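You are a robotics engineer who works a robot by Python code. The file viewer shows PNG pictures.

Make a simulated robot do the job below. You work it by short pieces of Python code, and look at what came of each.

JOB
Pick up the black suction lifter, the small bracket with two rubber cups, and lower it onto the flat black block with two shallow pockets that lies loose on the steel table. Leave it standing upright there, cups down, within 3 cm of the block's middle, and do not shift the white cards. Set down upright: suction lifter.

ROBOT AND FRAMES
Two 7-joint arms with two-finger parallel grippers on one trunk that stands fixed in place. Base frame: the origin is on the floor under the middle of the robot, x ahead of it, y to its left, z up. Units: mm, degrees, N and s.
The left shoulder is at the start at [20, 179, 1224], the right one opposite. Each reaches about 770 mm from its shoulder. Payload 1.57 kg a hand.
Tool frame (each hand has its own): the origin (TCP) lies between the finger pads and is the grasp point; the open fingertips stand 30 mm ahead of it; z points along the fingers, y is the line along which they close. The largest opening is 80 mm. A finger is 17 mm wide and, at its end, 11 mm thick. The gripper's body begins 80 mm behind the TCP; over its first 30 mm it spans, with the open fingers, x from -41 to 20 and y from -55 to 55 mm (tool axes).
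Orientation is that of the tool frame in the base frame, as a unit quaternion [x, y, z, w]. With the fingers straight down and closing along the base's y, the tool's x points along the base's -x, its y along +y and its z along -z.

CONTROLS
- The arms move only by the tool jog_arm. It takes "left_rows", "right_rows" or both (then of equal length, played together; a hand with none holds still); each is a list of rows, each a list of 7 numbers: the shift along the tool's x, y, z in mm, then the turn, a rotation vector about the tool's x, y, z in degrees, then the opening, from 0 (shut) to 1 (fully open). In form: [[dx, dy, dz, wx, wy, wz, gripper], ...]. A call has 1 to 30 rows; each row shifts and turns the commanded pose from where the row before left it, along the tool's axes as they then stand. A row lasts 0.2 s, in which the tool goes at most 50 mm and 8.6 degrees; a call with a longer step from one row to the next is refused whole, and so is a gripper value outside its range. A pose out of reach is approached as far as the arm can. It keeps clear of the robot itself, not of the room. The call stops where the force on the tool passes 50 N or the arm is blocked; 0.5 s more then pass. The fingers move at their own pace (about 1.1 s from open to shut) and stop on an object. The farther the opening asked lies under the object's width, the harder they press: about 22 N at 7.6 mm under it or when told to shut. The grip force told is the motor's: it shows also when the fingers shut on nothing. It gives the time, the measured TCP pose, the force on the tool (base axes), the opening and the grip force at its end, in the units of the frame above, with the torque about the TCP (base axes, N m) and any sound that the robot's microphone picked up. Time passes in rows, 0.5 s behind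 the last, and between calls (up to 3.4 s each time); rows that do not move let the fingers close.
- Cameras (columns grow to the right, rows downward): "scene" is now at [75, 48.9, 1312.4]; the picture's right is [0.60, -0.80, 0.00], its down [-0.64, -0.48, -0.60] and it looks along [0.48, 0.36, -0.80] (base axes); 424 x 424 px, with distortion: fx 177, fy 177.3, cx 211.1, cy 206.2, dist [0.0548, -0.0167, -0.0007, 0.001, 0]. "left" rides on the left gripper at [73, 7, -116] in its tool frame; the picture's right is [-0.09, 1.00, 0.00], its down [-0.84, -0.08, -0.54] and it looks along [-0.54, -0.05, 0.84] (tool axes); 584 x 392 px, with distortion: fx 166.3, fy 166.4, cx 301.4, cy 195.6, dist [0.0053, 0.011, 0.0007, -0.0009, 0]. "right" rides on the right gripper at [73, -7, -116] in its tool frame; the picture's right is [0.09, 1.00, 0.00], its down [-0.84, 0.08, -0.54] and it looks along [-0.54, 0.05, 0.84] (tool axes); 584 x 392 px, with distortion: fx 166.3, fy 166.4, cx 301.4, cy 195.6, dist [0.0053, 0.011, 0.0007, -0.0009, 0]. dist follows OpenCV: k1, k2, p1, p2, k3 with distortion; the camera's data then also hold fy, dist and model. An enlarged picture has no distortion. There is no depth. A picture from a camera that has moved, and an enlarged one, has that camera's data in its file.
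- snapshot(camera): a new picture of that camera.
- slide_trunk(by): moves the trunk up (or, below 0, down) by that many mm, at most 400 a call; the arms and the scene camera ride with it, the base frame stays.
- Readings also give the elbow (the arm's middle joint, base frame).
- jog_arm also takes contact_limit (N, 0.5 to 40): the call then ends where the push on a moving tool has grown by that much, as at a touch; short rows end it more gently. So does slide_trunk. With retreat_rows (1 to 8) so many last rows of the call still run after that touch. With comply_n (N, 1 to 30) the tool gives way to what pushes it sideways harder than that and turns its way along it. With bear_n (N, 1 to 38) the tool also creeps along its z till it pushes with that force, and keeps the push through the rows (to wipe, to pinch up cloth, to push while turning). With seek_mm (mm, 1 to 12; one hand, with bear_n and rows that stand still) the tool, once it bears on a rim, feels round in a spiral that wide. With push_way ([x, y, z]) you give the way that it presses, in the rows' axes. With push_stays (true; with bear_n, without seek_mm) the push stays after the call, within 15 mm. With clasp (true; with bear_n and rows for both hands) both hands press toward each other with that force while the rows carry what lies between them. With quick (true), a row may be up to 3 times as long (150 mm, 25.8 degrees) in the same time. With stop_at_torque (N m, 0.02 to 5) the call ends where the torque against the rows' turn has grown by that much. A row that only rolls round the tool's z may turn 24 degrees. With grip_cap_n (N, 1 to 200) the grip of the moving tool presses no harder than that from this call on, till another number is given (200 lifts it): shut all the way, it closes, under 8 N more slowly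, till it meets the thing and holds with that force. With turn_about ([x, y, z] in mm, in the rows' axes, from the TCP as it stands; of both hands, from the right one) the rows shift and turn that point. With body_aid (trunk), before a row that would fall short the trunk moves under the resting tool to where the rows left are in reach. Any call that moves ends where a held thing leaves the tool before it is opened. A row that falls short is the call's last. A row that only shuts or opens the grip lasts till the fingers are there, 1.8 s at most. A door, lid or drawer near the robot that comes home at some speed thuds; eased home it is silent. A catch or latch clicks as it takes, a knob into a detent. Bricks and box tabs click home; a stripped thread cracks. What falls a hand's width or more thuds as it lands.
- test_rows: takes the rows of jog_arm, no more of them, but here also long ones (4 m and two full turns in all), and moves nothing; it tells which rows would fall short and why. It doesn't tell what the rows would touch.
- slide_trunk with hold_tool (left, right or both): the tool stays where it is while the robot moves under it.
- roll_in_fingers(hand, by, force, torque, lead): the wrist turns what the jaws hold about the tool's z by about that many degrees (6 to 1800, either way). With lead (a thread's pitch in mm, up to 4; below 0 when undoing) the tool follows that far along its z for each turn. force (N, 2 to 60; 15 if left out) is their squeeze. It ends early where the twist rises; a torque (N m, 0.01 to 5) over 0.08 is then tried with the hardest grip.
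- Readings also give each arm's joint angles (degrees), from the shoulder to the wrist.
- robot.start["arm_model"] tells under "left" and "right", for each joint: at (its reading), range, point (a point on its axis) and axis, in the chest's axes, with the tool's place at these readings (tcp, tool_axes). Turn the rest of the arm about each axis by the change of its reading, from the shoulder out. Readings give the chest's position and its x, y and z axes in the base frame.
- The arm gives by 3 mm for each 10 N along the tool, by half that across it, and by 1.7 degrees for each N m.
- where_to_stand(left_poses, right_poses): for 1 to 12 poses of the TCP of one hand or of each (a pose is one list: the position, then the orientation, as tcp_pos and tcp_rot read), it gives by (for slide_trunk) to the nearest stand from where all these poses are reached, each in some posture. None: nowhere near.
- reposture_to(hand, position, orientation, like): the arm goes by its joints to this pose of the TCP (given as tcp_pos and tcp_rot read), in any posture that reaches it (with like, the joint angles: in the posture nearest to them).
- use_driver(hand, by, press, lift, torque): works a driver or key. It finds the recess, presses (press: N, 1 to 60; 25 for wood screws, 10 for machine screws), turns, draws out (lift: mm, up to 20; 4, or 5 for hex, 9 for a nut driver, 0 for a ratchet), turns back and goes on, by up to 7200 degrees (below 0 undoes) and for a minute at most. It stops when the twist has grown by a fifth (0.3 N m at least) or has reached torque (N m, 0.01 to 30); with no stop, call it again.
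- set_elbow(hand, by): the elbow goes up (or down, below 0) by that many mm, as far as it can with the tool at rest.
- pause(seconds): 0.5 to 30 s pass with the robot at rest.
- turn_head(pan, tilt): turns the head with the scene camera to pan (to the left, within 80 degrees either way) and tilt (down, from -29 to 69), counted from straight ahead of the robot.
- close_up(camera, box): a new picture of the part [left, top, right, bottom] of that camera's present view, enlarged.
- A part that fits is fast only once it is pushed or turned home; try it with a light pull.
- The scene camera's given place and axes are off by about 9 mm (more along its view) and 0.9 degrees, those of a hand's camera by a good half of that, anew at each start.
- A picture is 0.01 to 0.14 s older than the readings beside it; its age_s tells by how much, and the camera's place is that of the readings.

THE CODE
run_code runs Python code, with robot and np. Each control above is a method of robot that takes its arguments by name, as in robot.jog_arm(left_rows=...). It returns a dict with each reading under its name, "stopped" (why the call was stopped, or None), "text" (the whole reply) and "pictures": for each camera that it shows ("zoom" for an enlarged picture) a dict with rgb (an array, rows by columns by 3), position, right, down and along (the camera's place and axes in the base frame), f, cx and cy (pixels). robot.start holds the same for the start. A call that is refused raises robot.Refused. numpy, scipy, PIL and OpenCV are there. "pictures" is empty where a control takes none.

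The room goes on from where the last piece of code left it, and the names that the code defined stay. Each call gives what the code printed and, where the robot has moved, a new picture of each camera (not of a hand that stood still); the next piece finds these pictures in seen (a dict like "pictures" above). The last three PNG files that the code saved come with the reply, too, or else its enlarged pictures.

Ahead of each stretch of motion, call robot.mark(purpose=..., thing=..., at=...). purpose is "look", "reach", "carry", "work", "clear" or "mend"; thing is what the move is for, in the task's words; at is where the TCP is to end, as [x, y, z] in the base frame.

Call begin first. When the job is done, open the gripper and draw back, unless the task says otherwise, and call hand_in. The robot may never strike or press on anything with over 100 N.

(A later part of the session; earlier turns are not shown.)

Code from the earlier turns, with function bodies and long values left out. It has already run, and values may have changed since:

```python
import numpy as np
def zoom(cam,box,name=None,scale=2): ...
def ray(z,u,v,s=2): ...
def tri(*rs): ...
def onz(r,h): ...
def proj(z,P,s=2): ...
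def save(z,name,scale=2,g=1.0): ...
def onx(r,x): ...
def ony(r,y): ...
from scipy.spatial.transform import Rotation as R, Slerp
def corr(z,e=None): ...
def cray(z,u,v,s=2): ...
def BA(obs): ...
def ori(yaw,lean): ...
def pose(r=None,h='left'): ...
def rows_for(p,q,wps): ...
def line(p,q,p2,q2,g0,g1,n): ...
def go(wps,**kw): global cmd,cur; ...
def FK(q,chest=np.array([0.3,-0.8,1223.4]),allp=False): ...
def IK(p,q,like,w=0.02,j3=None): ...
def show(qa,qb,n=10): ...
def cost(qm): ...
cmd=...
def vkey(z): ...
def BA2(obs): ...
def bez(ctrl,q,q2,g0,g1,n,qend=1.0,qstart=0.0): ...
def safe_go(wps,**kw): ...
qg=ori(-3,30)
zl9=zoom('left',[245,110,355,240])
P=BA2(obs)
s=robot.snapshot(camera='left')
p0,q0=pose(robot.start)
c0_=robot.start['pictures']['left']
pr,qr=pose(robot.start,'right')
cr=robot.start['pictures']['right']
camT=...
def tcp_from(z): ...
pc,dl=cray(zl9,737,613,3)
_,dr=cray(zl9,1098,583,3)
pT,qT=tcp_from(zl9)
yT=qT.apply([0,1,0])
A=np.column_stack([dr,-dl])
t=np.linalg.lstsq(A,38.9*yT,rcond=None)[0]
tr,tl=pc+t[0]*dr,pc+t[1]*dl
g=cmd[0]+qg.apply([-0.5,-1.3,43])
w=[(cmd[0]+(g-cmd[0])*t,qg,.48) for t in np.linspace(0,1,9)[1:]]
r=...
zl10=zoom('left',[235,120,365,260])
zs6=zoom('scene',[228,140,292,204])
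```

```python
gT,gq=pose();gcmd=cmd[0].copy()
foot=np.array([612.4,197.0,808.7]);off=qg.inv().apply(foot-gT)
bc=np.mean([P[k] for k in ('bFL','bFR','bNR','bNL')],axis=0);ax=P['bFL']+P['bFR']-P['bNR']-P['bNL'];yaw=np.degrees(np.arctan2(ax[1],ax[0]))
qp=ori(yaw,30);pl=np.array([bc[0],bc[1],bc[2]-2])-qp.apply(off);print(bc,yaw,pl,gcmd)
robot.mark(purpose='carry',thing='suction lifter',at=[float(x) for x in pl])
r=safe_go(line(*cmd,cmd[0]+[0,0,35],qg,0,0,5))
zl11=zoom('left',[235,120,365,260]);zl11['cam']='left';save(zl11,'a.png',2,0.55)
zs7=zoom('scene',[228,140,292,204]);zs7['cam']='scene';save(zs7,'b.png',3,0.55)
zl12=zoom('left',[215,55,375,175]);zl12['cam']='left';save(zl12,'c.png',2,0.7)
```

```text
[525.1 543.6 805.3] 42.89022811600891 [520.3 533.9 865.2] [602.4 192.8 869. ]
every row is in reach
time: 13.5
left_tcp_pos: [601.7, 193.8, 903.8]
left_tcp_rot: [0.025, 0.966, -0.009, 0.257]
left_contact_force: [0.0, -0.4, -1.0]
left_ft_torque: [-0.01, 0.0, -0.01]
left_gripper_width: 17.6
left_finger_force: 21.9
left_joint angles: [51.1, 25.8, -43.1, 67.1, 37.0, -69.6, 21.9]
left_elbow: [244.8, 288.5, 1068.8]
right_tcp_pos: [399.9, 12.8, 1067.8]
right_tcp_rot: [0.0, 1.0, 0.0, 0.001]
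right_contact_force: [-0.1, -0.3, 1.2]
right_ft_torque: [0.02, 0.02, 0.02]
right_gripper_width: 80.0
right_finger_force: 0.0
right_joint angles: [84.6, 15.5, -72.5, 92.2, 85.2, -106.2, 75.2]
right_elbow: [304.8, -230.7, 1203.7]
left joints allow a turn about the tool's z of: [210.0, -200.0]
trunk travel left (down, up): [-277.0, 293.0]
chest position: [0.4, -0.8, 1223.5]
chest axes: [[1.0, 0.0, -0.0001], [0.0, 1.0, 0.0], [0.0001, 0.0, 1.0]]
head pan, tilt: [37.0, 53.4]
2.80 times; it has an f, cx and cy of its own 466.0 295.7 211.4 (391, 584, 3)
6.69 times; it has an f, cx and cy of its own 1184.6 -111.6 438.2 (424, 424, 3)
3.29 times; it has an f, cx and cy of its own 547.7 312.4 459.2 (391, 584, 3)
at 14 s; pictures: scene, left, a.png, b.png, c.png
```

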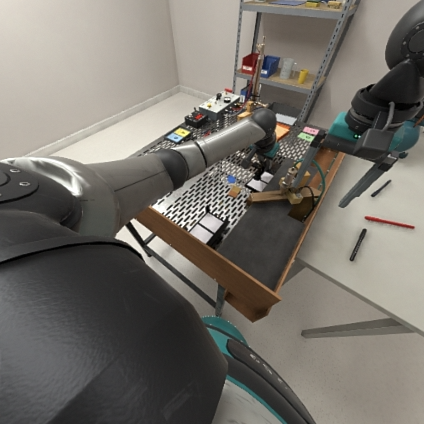

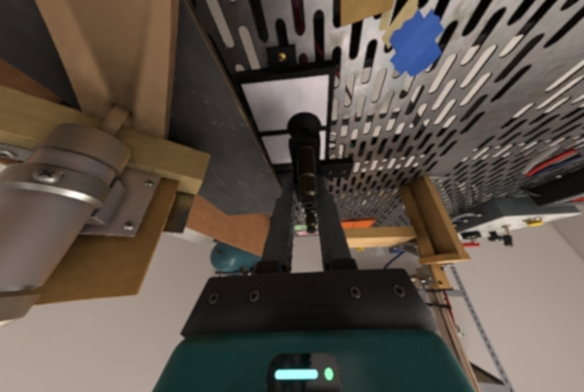

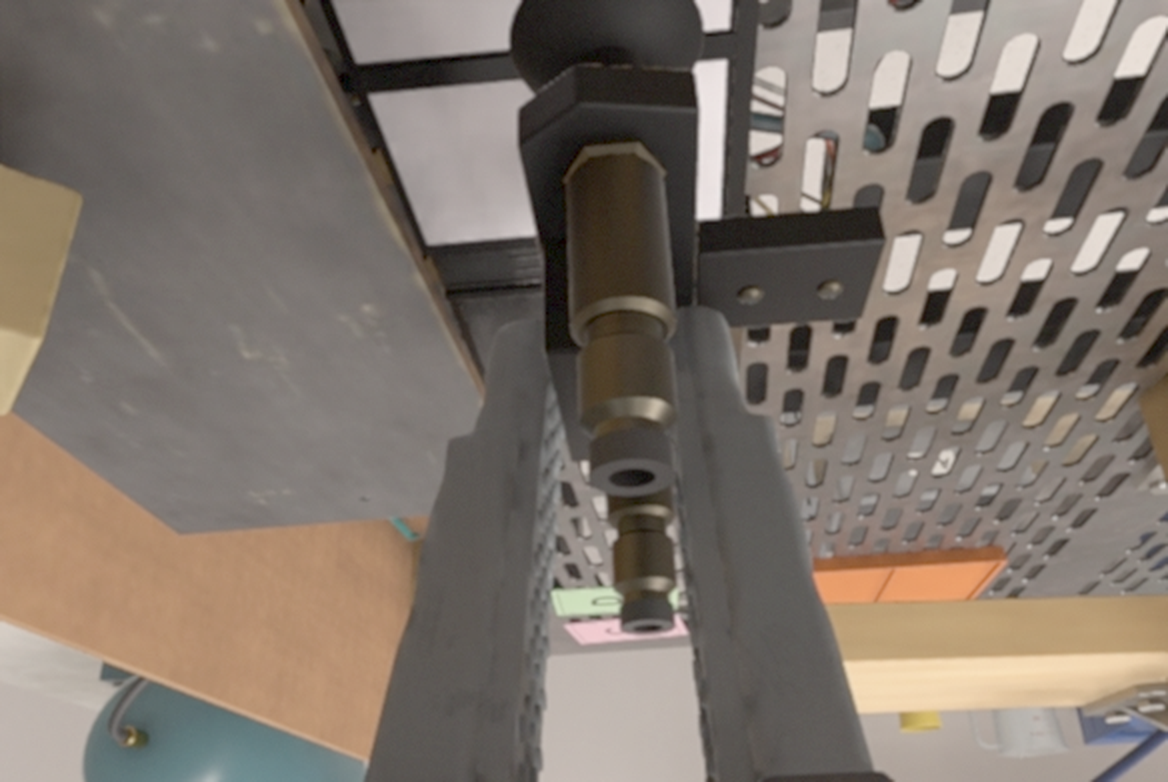

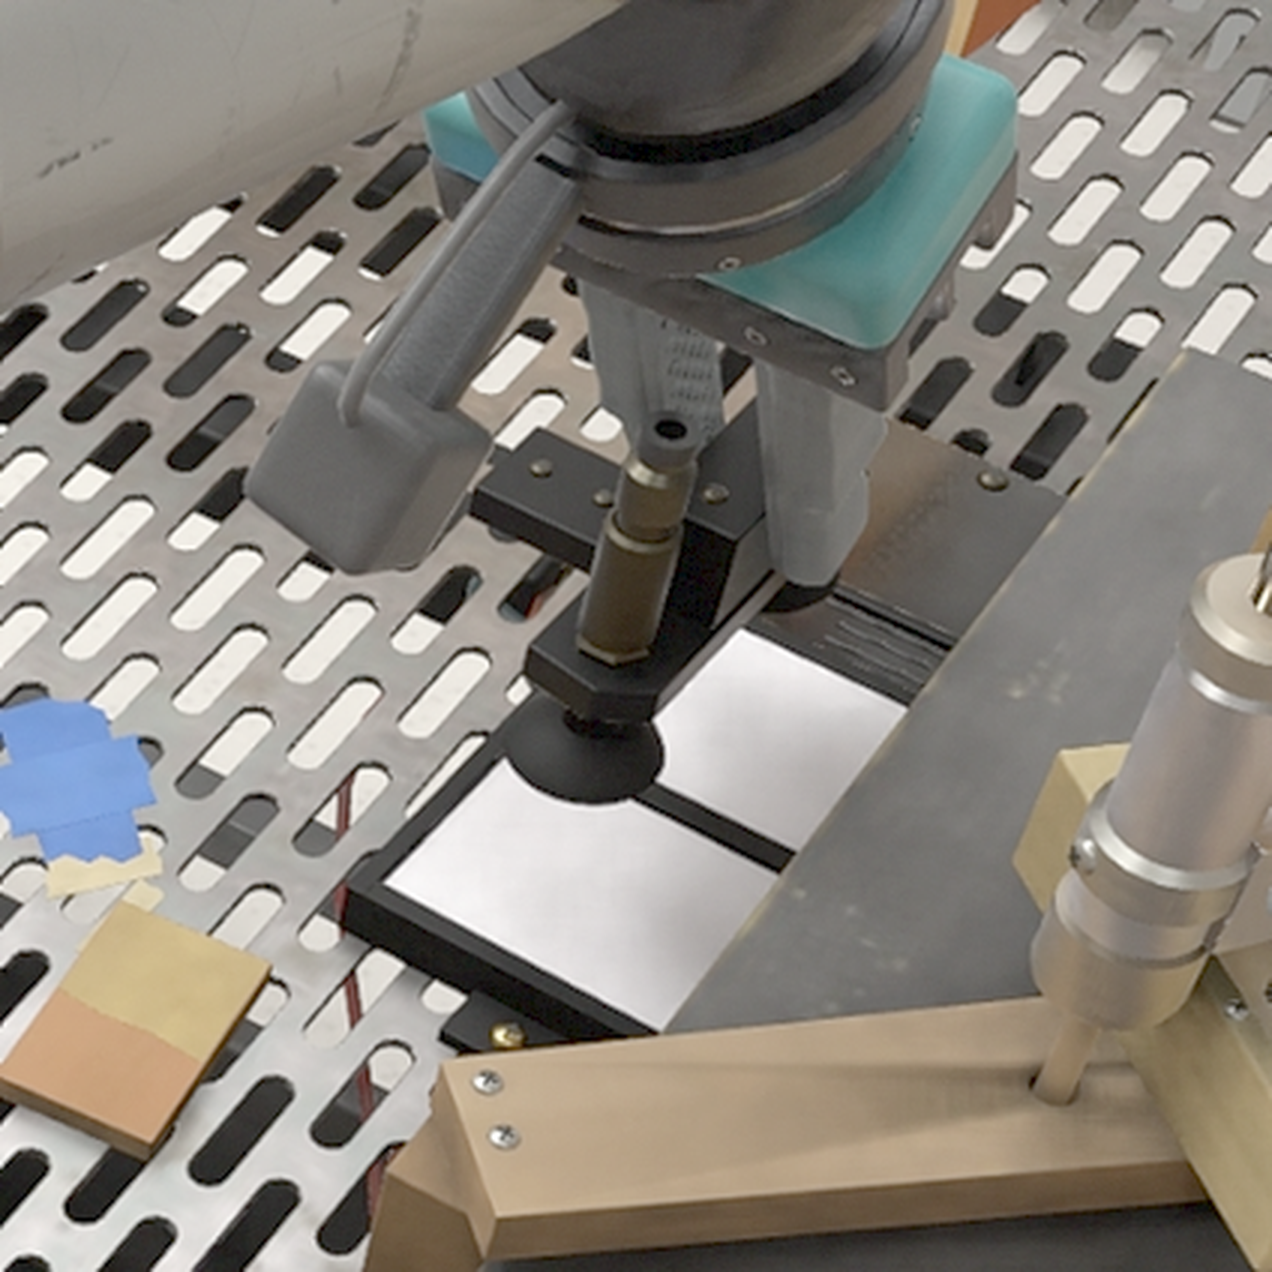

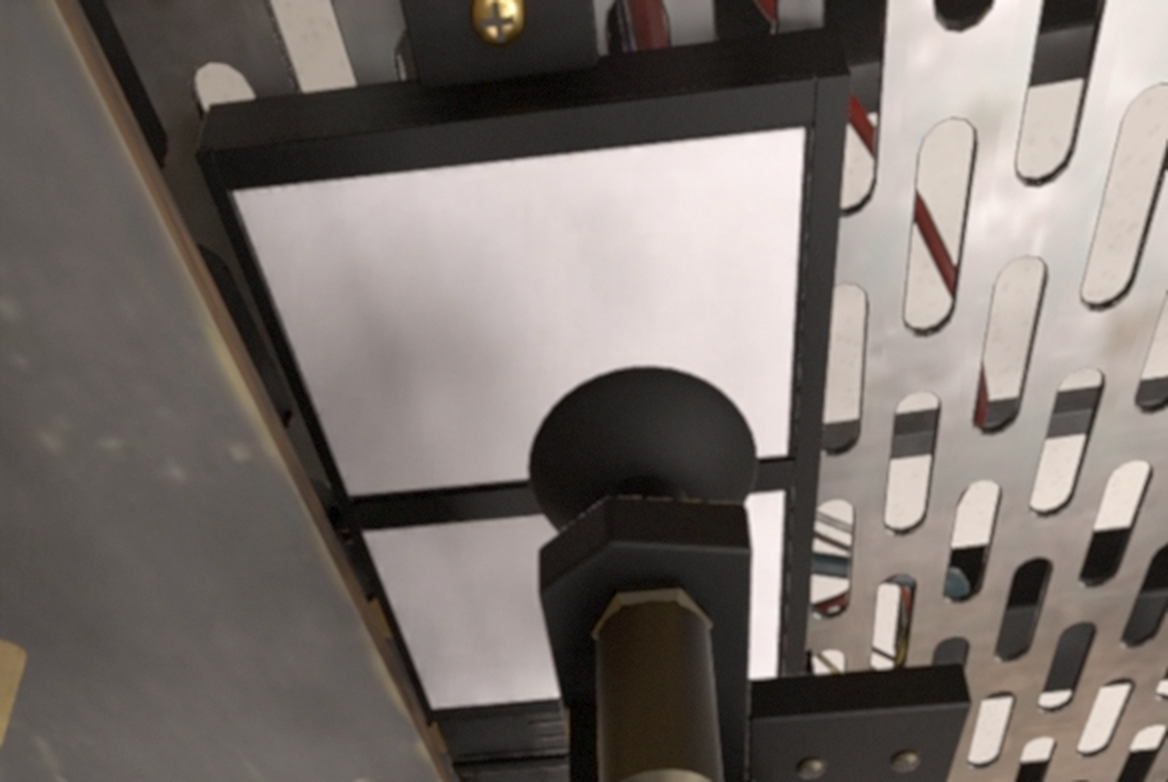

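```python
a=cmd[0];b=pl+[0,0,12]
w=bez([a,a+(b-a)*0.2+[0,0,22],b+[8,-30,48],b],qg,qp,0,0,14,qend=.92,qstart=0.03)
for x in w:print(x[0])
t=robot.test_rows(left_rows=rows_for(*cmd,w+line(b,qp,pl-[0,0,8],qp,0,0,4)))['text'];print(t)
assert 'every row is in reach' in t
r=go(w)
zl13=zoom('left',[205,55,395,215]);zl13['cam']='left';save(zl13,'a.png',3,0.55)
zs8=zoom('scene',[150,120,214,184]);zs8['cam']='scene';save(zs8,'b.png',3,0.55)
zr4=zoom('right',[455,160,555,235]);zr4['cam']='right';save(zr4,'c.png',3,0.6)
```

```text
[601.4 197.1 904.9]
[598.3 209.8 907.3]
[593.4 230.4 910.1]
[586.8 258.  912.7]
[578.9 291.1 914.6]
[570.1 328.  915.5]
[560.8 366.9 915.1]
[551.5 405.8 913.3]
[542.6 442.5 909.8]
[534.7 475.2 904.4]
[528.2 502.  897.3]
[523.6 521.  888.8]
[521.  531.2 880.7]
[520.3 533.9 877.2]
every row is in reach
time: 16.6
left_tcp_pos: [520.8, 535.9, 878.2]
left_tcp_rot: [-0.355, 0.899, 0.095, 0.238]
left_contact_force: [0.0, -0.1, -1.5]
left_ft_torque: [-0.02, -0.01, 0.0]
left_gripper_width: 17.6
left_finger_force: 22.2
left_joint angles: [46.3, 45.2, -29.0, 45.8, 35.5, -61.1, 33.2]
left_elbow: [188.2, 375.5, 1094.9]
right_tcp_pos: [400.0, 12.7, 1067.8]
right_tcp_rot: [0.0, 1.0, 0.0, 0.001]
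right_contact_force: [-0.5, 0.6, 0.4]
right_ft_torque: [0.03, 0.03, 0.01]
right_gripper_width: 80.0
right_finger_force: 0.1
right_joint angles: [84.5, 15.5, -72.5, 92.3, 85.1, -106.2, 75.2]
right_elbow: [304.8, -230.7, 1203.7]
left joints allow a turn about the tool's z of: [210.0, -180.0]
trunk travel left (down, up): [-277.0, 293.0]
chest position: [1.1, -0.1, 1224.5]
chest axes: [[1.0, 0.0, -0.0001], [0.0, 1.0, 0.0], [0.0001, 0.0, 1.0]]
head pan, tilt: [37.0, 53.4]
2.46 times; it has an f, cx and cy of its own 409.8 294.9 343.6 (391, 584, 3)
6.67 times; it has an f, cx and cy of its own 1180.1 404.8 568.4 (424, 424, 3)
5.28 times; it has an f, cx and cy of its own 878.4 -743.8 186.3 (391, 584, 3)
at 17 s; pictures: scene, left, a.png, b.png, c.png
```

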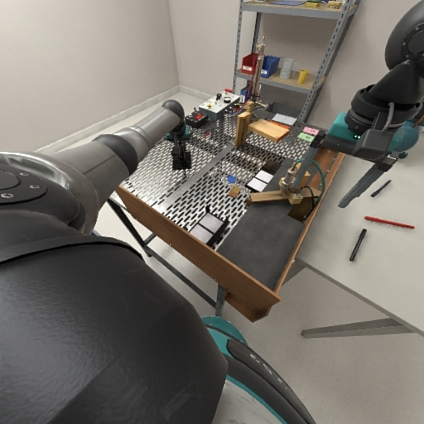

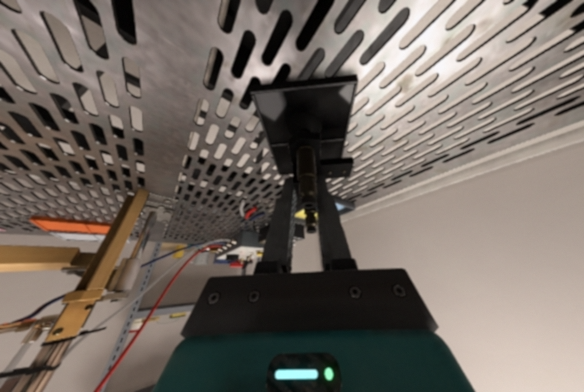

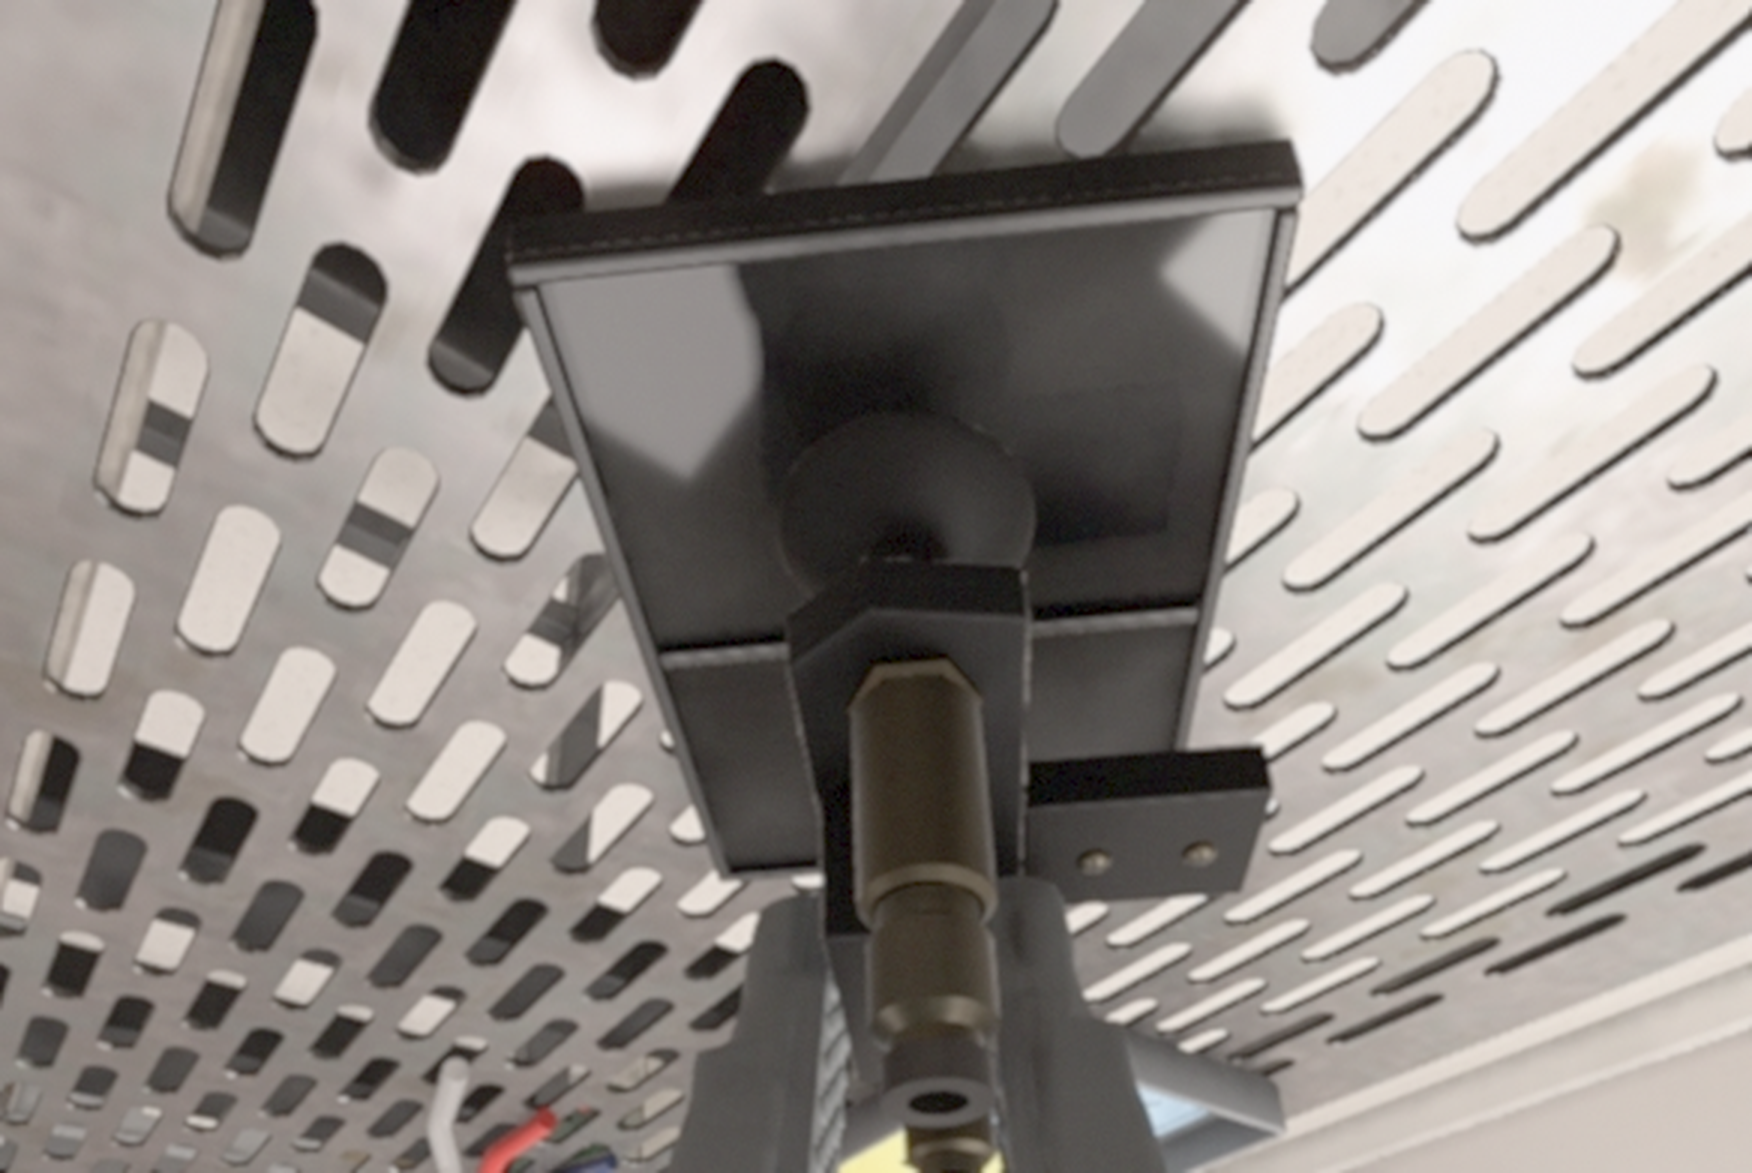

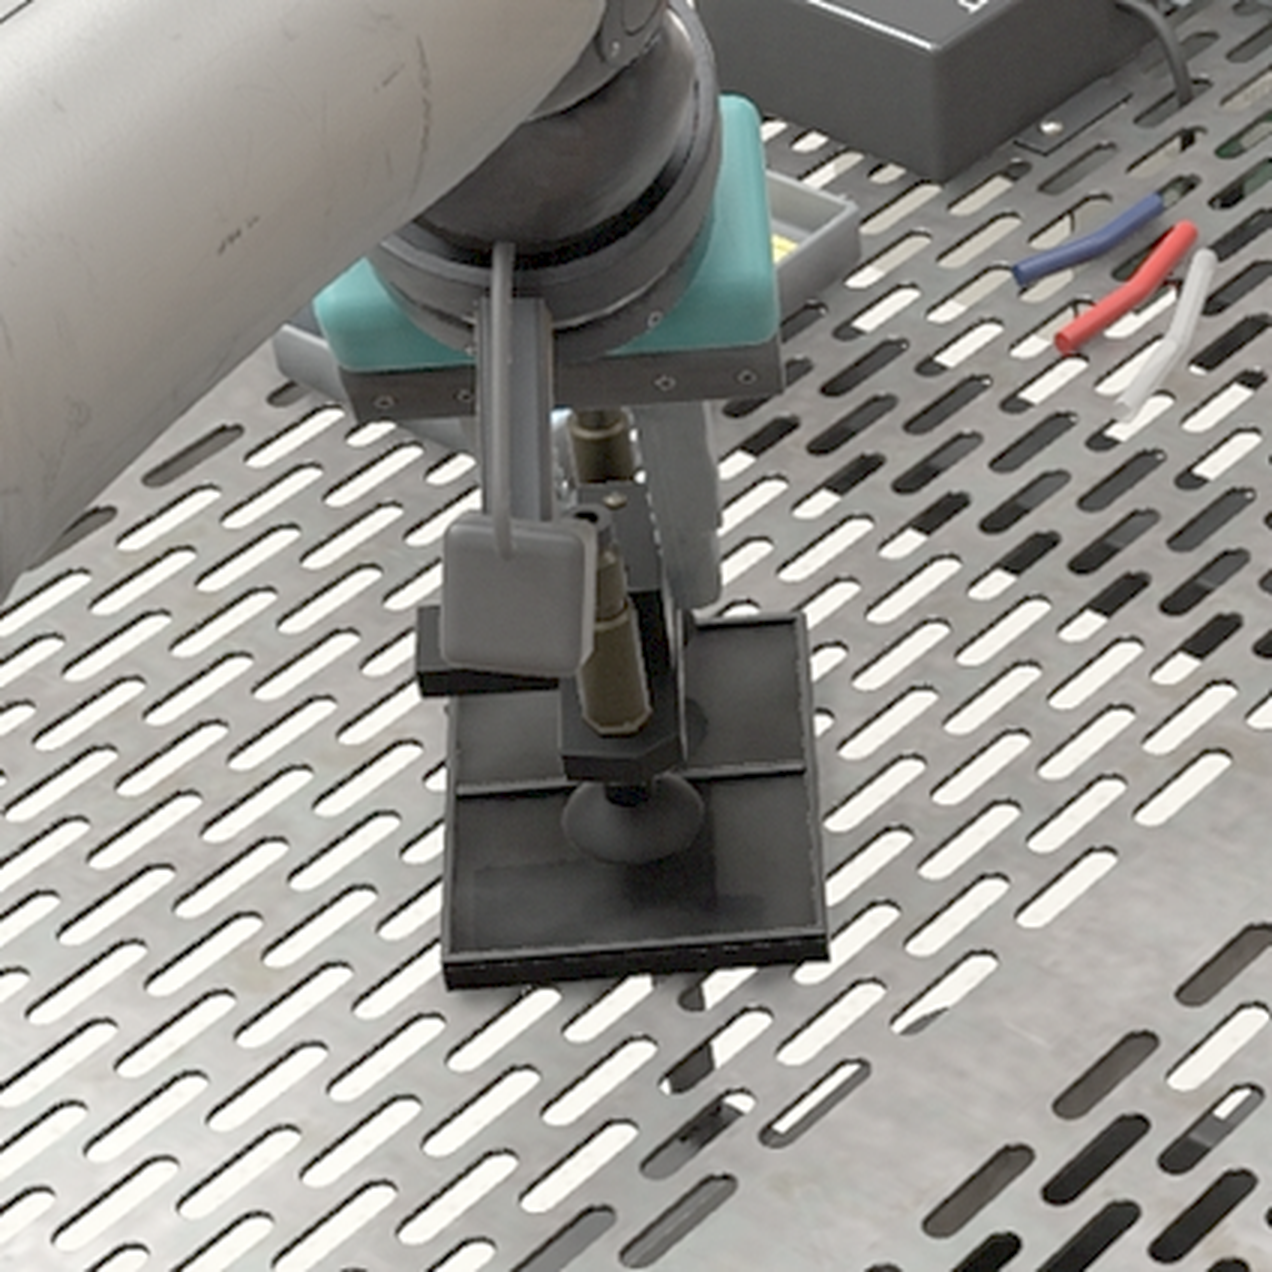

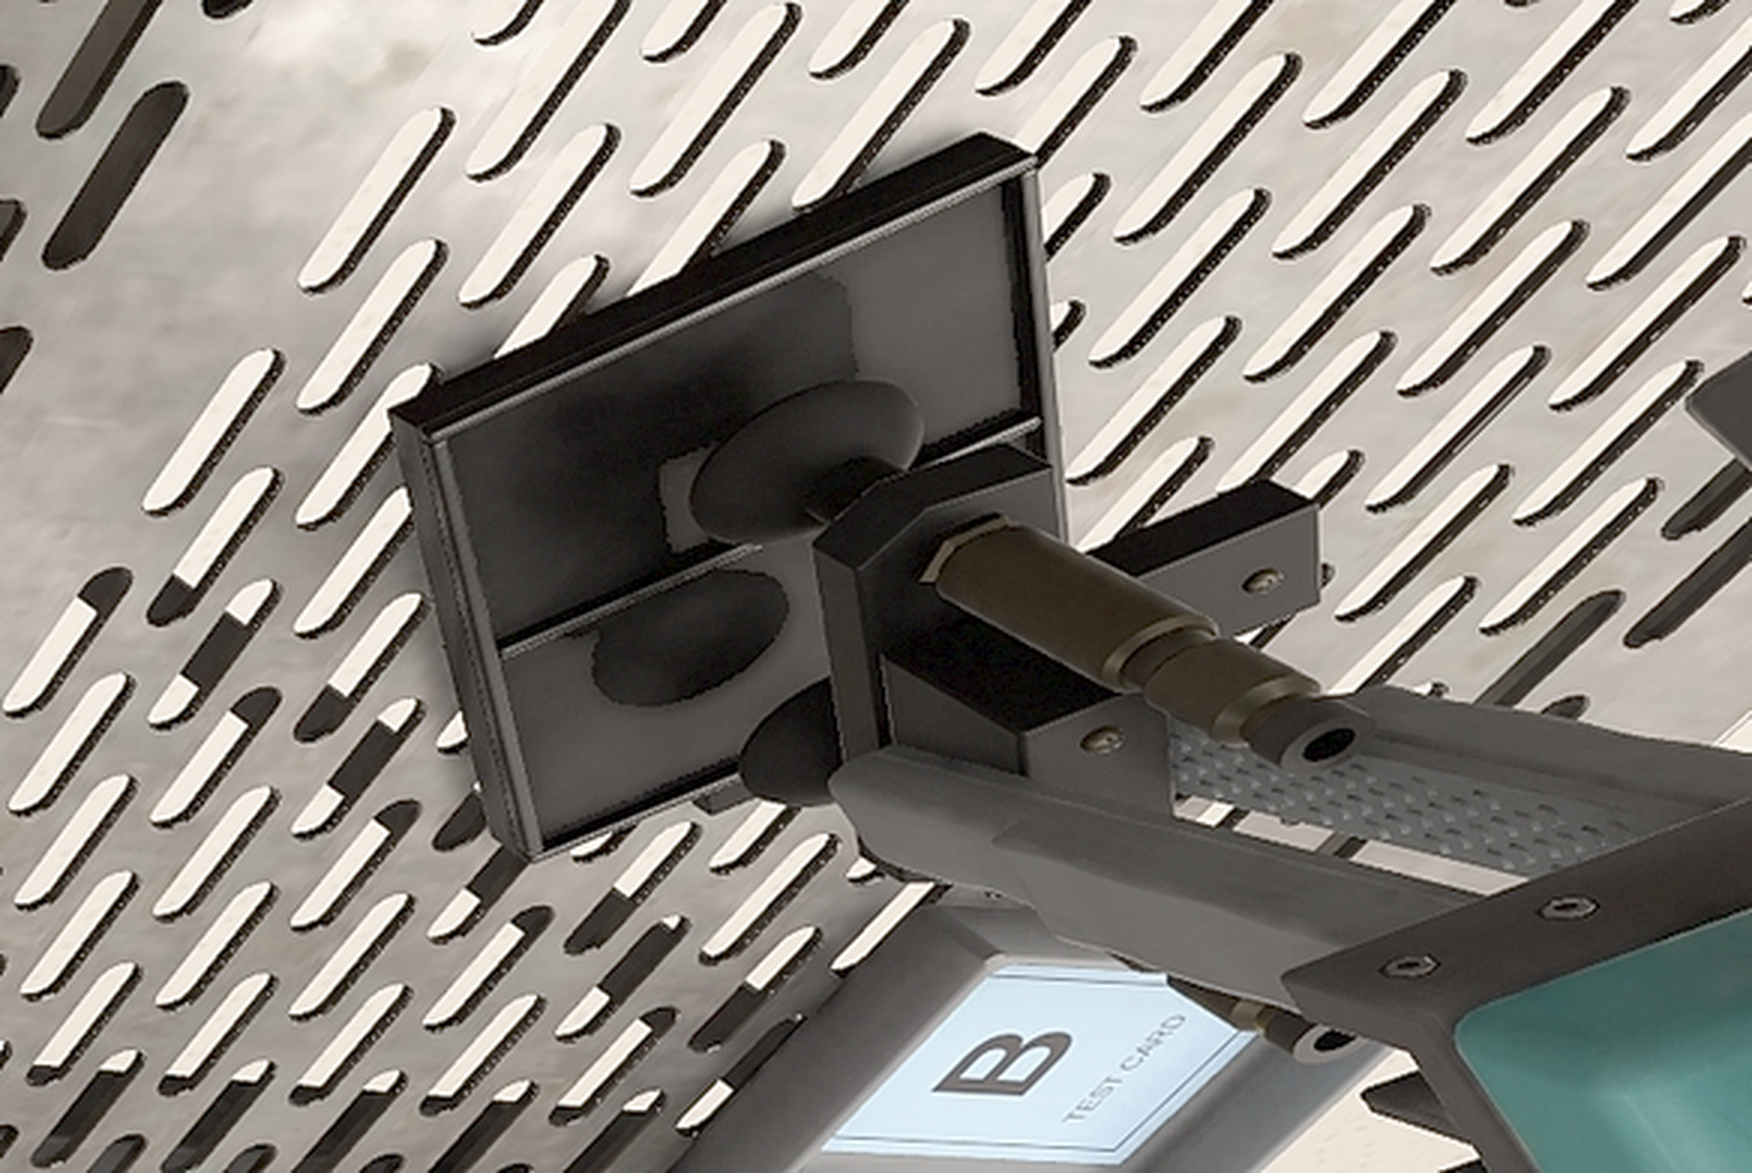

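```python
u=np.array([np.cos(np.radians(yaw)),np.sin(np.radians(yaw)),0]);v=np.array([-u[1],u[0],0])
def loc(X):return np.array([(X-bc)@u,(X-bc)@v,X[2]])
for n,o in dict(NR=[(zl13,510,268),(zs8,828,932),(zr4,428,434)],NL=[(zl13,1303,189),(zs8,443,957),(zr4,1037,161)],FR=[(zl13,722,878),(zs8,805,614),(zr4,533,861)],
  cup=[(zl13,908,512),(zs8,633,817),(zr4,807,463)],stemN=[(zl13,936,1101),(zs8,585,517),(zr4,1330,745)],ts1=[(zl13,1200,855),(zr4,1263,582)],pl3=[(zl13,790,658),(zs8,678,738),(zr4,858,570)]).items():
    X,e=tri(*[cray(*a,3) for a in o]);print(n,loc(X),e)
    if n=='stemN':hs=X[2]
print('stemF',loc(onz(cray(zr4,1327,1041,3),hs)))
```

```text
NR [-56.6 -41.1 803. ] [1.4, 1.0, 0.6]
NL [-58.5  42.4 806.5] [2.1, 1.0, 1.3]
FR [ 61.5 -40.9 802.2] [0.9, 1.1, 0.8]
cup [-30.3  -0.4 817.1] [2.5, 1.2, 1.4]
stemN [-27.9  -0.8 892.3] [0.8, 1.0, 0.3]
ts1 [ 13.6  39.6 838.4] [0.2, 0.2]
pl3 [-33.1 -13.6 840.5] [1.1, 0.8, 1.3]
stemF [ 42.3  -1.7 892.3]
at 17 s; pictures: none, as the robot has not moved
```

```python
a=cmd[0].copy()
w=[(a-u*s-[0,0,d],qp,0) for s,d in [(1.8,2.5),(3.4,5.5),(4.3,8.5),(4.3,11),(4.3,12.5),(4.3,13.7),(4.3,14.7),(4.3,15.7),(4.3,16.7),(4.3,17.7),(4.3,18.7),(4.3,19.7)]]
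robot.mark(purpose='carry',thing='suction lifter',at=[float(x) for x in a-4.3*u-[0,0,14.5]])
r=safe_go(w,contact_limit=2)
zl14=zoom('left',[205,55,395,215]);zl14['cam']='left';save(zl14,'a.png',2,0.55)
zs9=zoom('scene',[150,120,214,184]);zs9['cam']='scene';save(zs9,'b.png',3,0.55)
zr5=zoom('right',[455,160,555,235]);zr5['cam']='right';save(zr5,'c.png',3,0.6)
```

```text
every row is in reach
time: 18.8
left_tcp_pos: [518.1, 531.3, 864.2]
left_tcp_rot: [-0.355, 0.899, 0.095, 0.239]
left_contact_force: [-0.5, -0.2, -0.3]
left_ft_torque: [-0.02, -0.02, -0.01]
left_gripper_width: 17.6
left_finger_force: 21.8
left_joint angles: [44.0, 45.0, -28.8, 46.8, 35.0, -59.8, 34.6]
left_elbow: [188.1, 376.2, 1087.6]
right_tcp_pos: [399.8, 12.7, 1067.8]
right_tcp_rot: [0.0, 1.0, 0.0, 0.001]
right_contact_force: [0.1, -0.1, 1.0]
right_ft_torque: [-0.01, 0.01, 0.01]
right_gripper_width: 80.0
right_finger_force: 0.0
right_joint angles: [84.5, 15.5, -72.5, 92.3, 85.2, -106.2, 75.2]
right_elbow: [304.8, -230.7, 1203.7]
left joints allow a turn about the tool's z of: [220.0, -180.0]
trunk travel left (down, up): [-278.0, 292.0]
chest position: [1.0, -0.1, 1224.5]
chest axes: [[1.0, 0.0, 0.0], [0.0, 1.0, 0.0], [0.0, 0.0, 1.0]]
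head pan, tilt: [37.0, 53.4]
stopped in row 9 (left hand): the force on the tool changed by as much as was asked; the commanded pose now lies on the row's line, as far along as the tool got
2.46 times; it has an f, cx and cy of its own 409.8 294.9 343.6 (391, 584, 3)
6.67 times; it has an f, cx and cy of its own 1180.1 404.8 568.4 (424, 424, 3)
5.28 times; it has an f, cx and cy of its own 878.4 -743.8 186.3 (391, 584, 3)
at 19 s; pictures: scene, left, a.png, b.png, c.png
```

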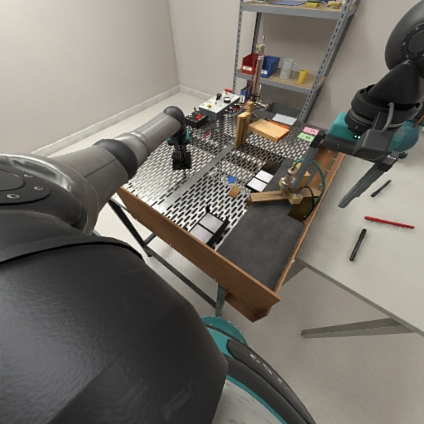

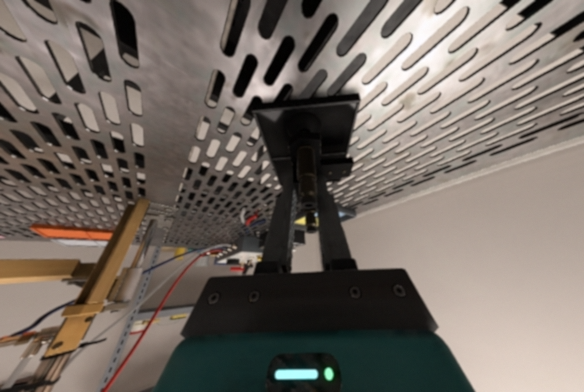

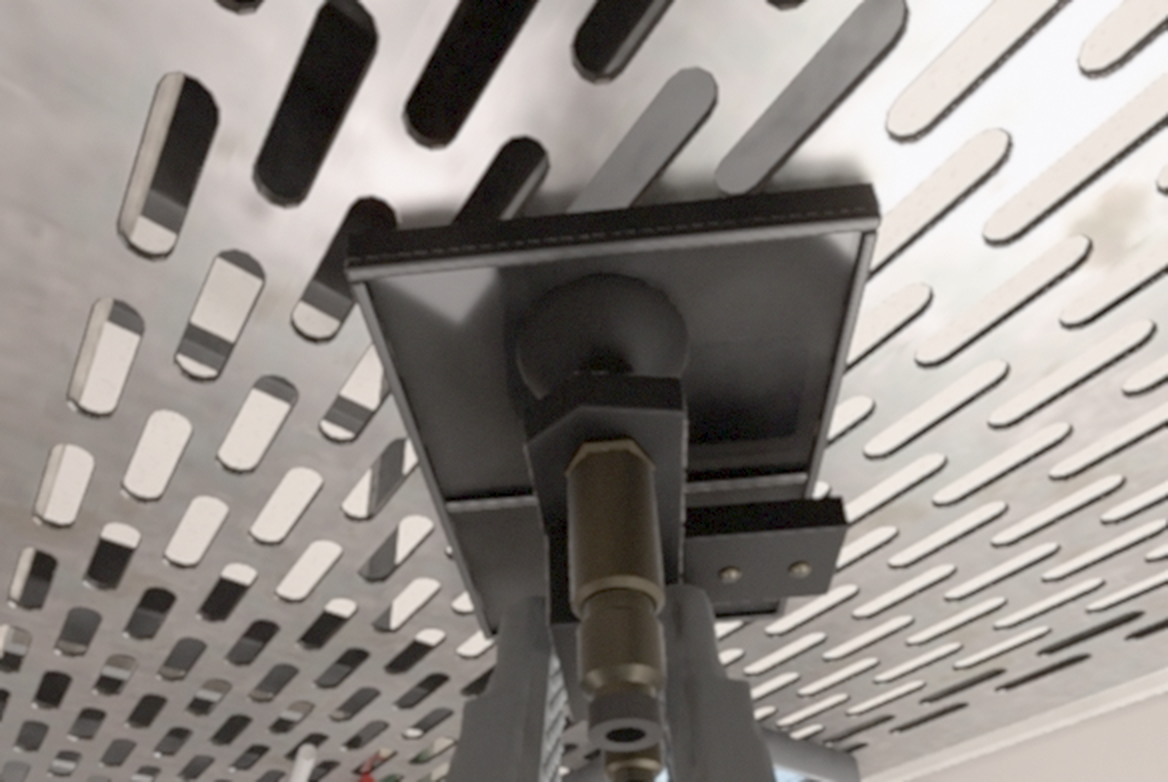

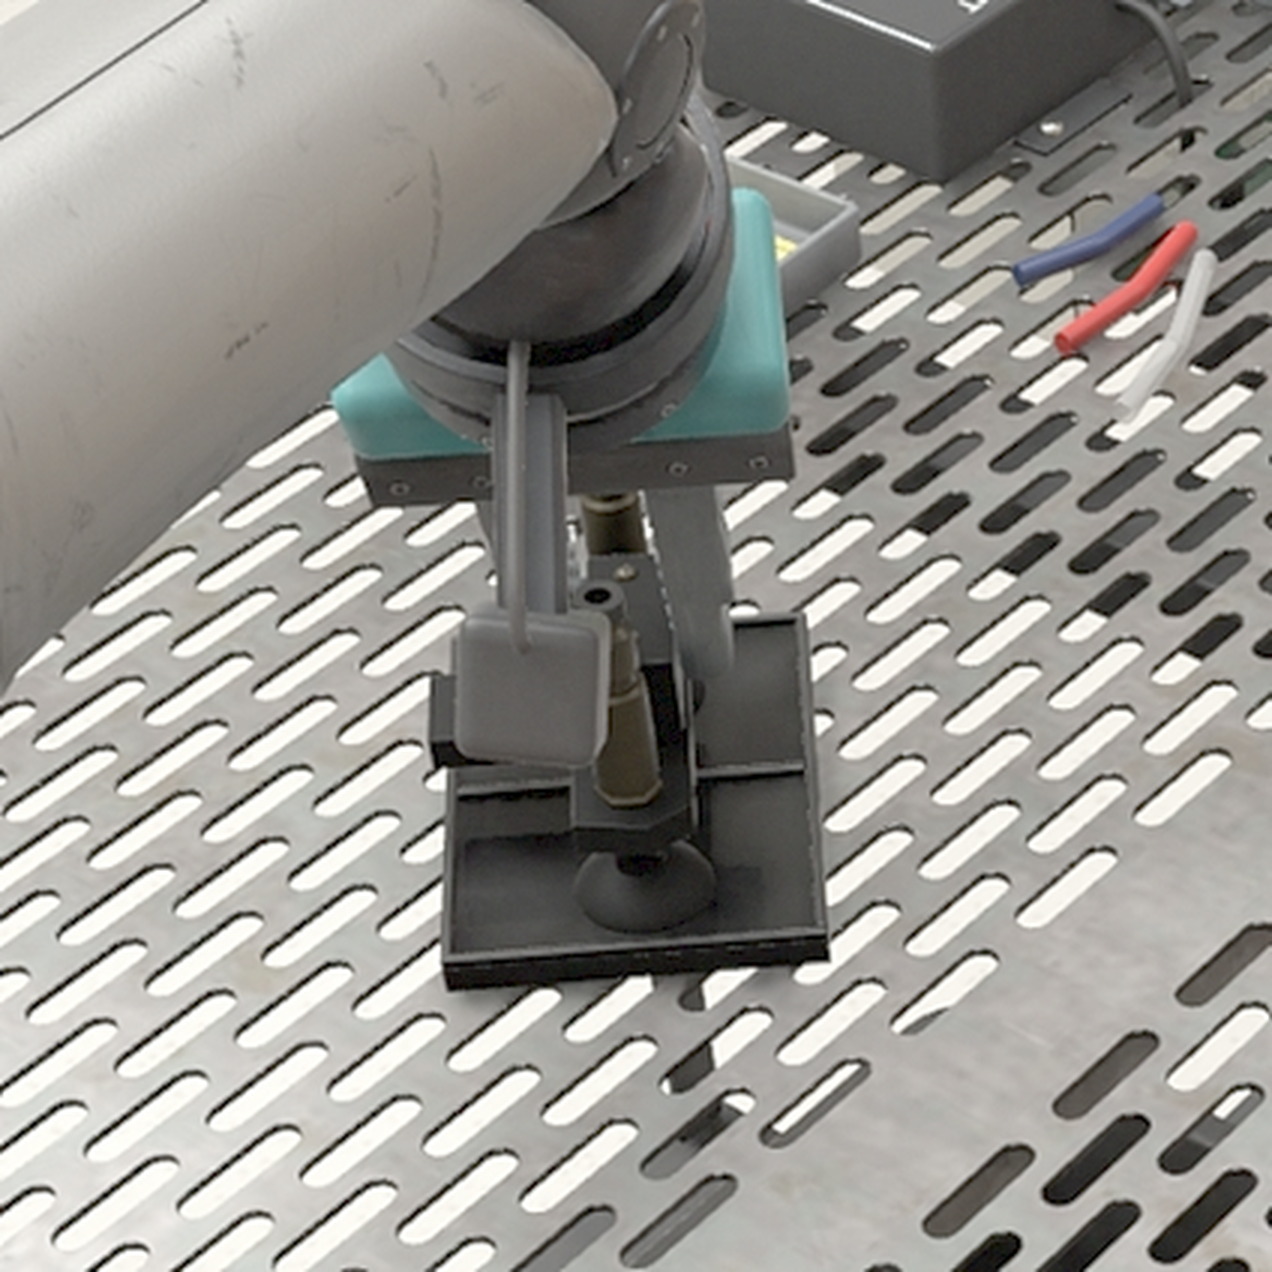

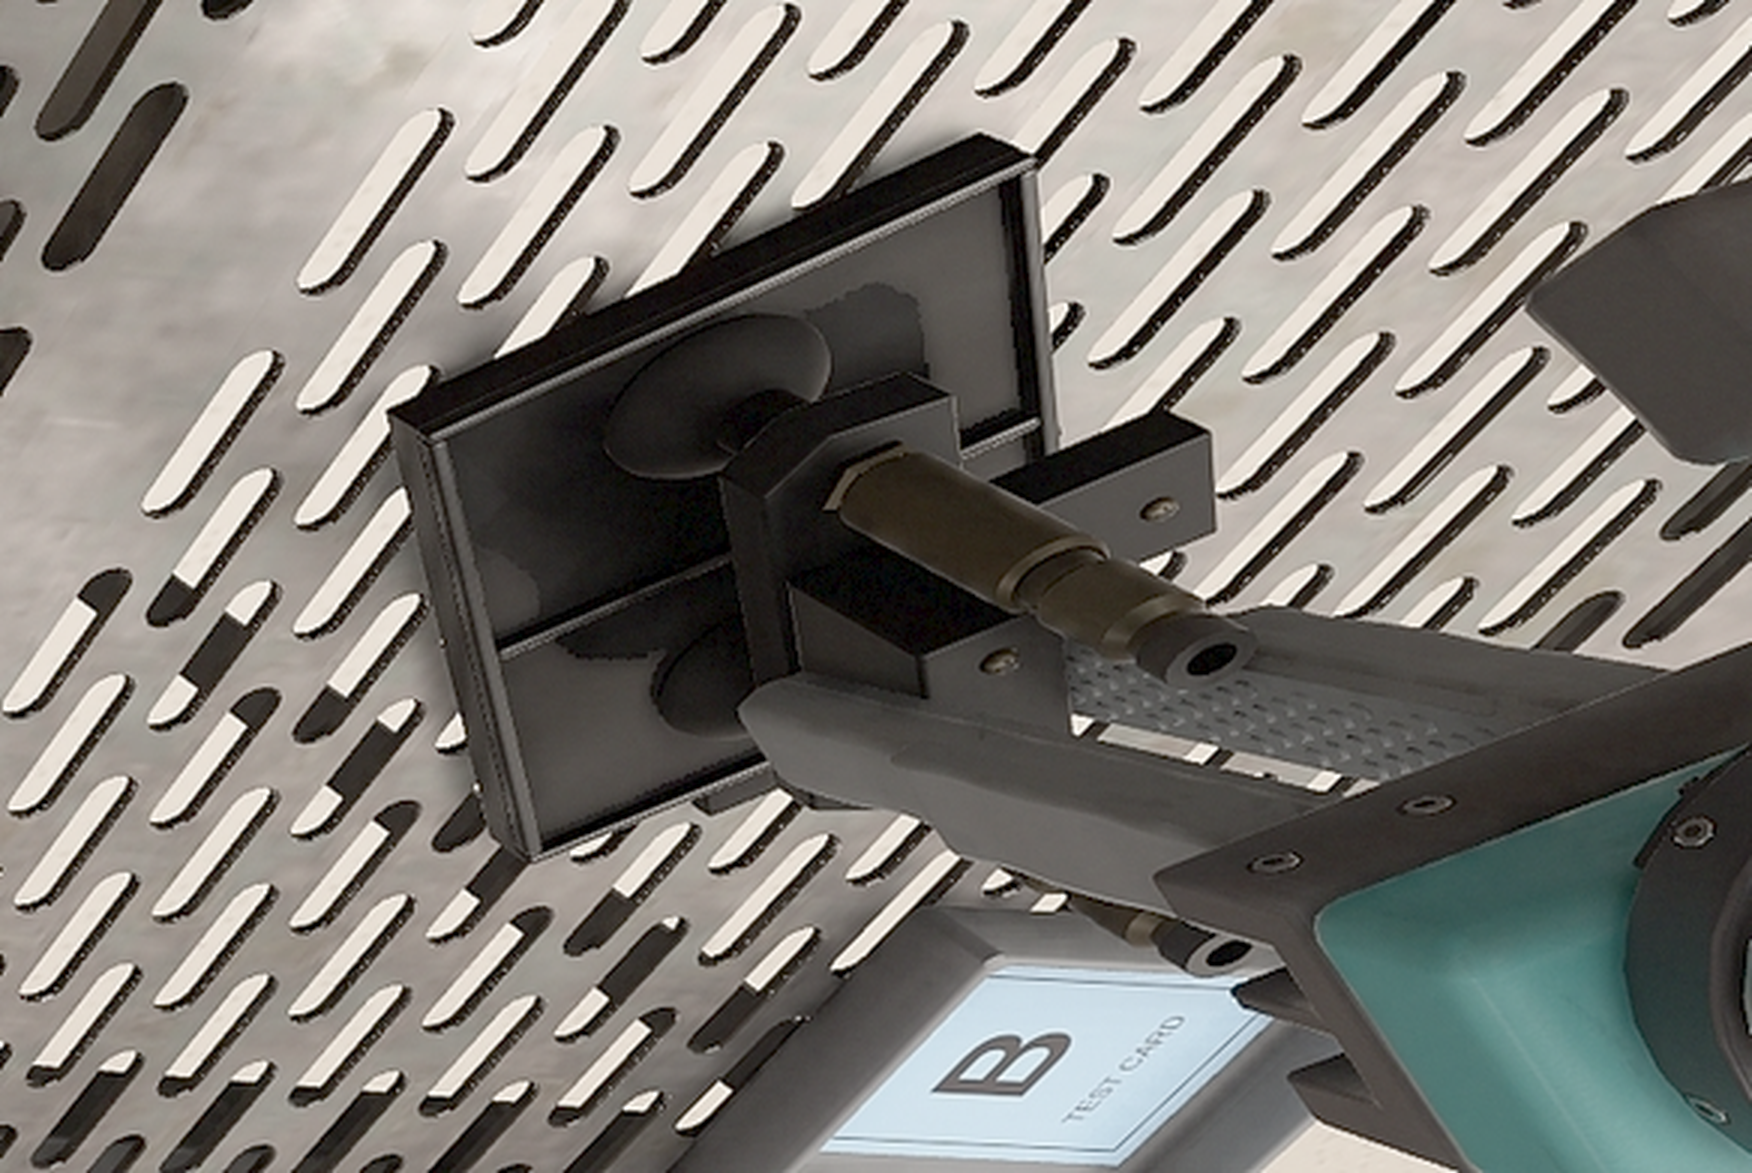

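```python
a,q=cmd
end=a-120*q.as_matrix()[:,2]+[0,0,15]
robot.mark(purpose='clear',thing='suction lifter',at=[float(x) for x in end])
w=[(a,q,0.6)]+line(a,q,end,q,0.6,1.0,8)
r=safe_go(w)
zs10=zoom('scene',[150,120,214,184]);zs10['cam']='scene';save(zs10,'a.png',3,0.55)
zr6=zoom('right',[455,160,555,235]);zr6['cam']='right';save(zr6,'b.png',3,0.6)
zs11=zoom('scene',[238,152,284,198]);zs11['cam']='scene';save(zs11,'c.png',2,1)
```

```text
every row is in reach
time: 21.4
left_tcp_pos: [471.8, 491.3, 983.5]
left_tcp_rot: [-0.355, 0.899, 0.096, 0.239]
left_contact_force: [-0.3, -0.2, -0.3]
left_ft_torque: [0.0, 0.01, 0.01]
left_gripper_width: 78.6
left_finger_force: 0.1
left_joint angles: [35.5, 59.8, -22.0, 85.4, 40.9, -84.4, 48.4]
left_elbow: [133.5, 428.1, 1114.2]
right_tcp_pos: [399.8, 12.8, 1067.9]
right_tcp_rot: [0.0, 1.0, 0.0, 0.001]
right_contact_force: [-0.1, 1.0, -0.1]
right_ft_torque: [-0.01, -0.03, 0.0]
right_gripper_width: 80.0
right_finger_force: 0.0
right_joint angles: [84.5, 15.5, -72.5, 92.3, 85.2, -106.2, 75.2]
right_elbow: [304.8, -230.7, 1203.7]
left joints allow a turn about the tool's z of: [230.0, -210.0]
trunk travel left (down, up): [-278.0, 292.0]
chest position: [0.9, -0.1, 1224.5]
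chest axes: [[1.0, 0.0, 0.0001], [0.0, 1.0, 0.0], [-0.0001, 0.0, 1.0]]
head pan, tilt: [37.0, 53.4]
6.67 times; it has an f, cx and cy of its own 1180.1 404.8 568.4 (424, 424, 3)
5.28 times; it has an f, cx and cy of its own 878.4 -743.8 186.3 (391, 584, 3)
9.29 times; it has an f, cx and cy of its own 1644.8 -247.6 499.4 (424, 424, 3)
at 21 s; pictures: scene, left, a.png, b.png, c.png
```

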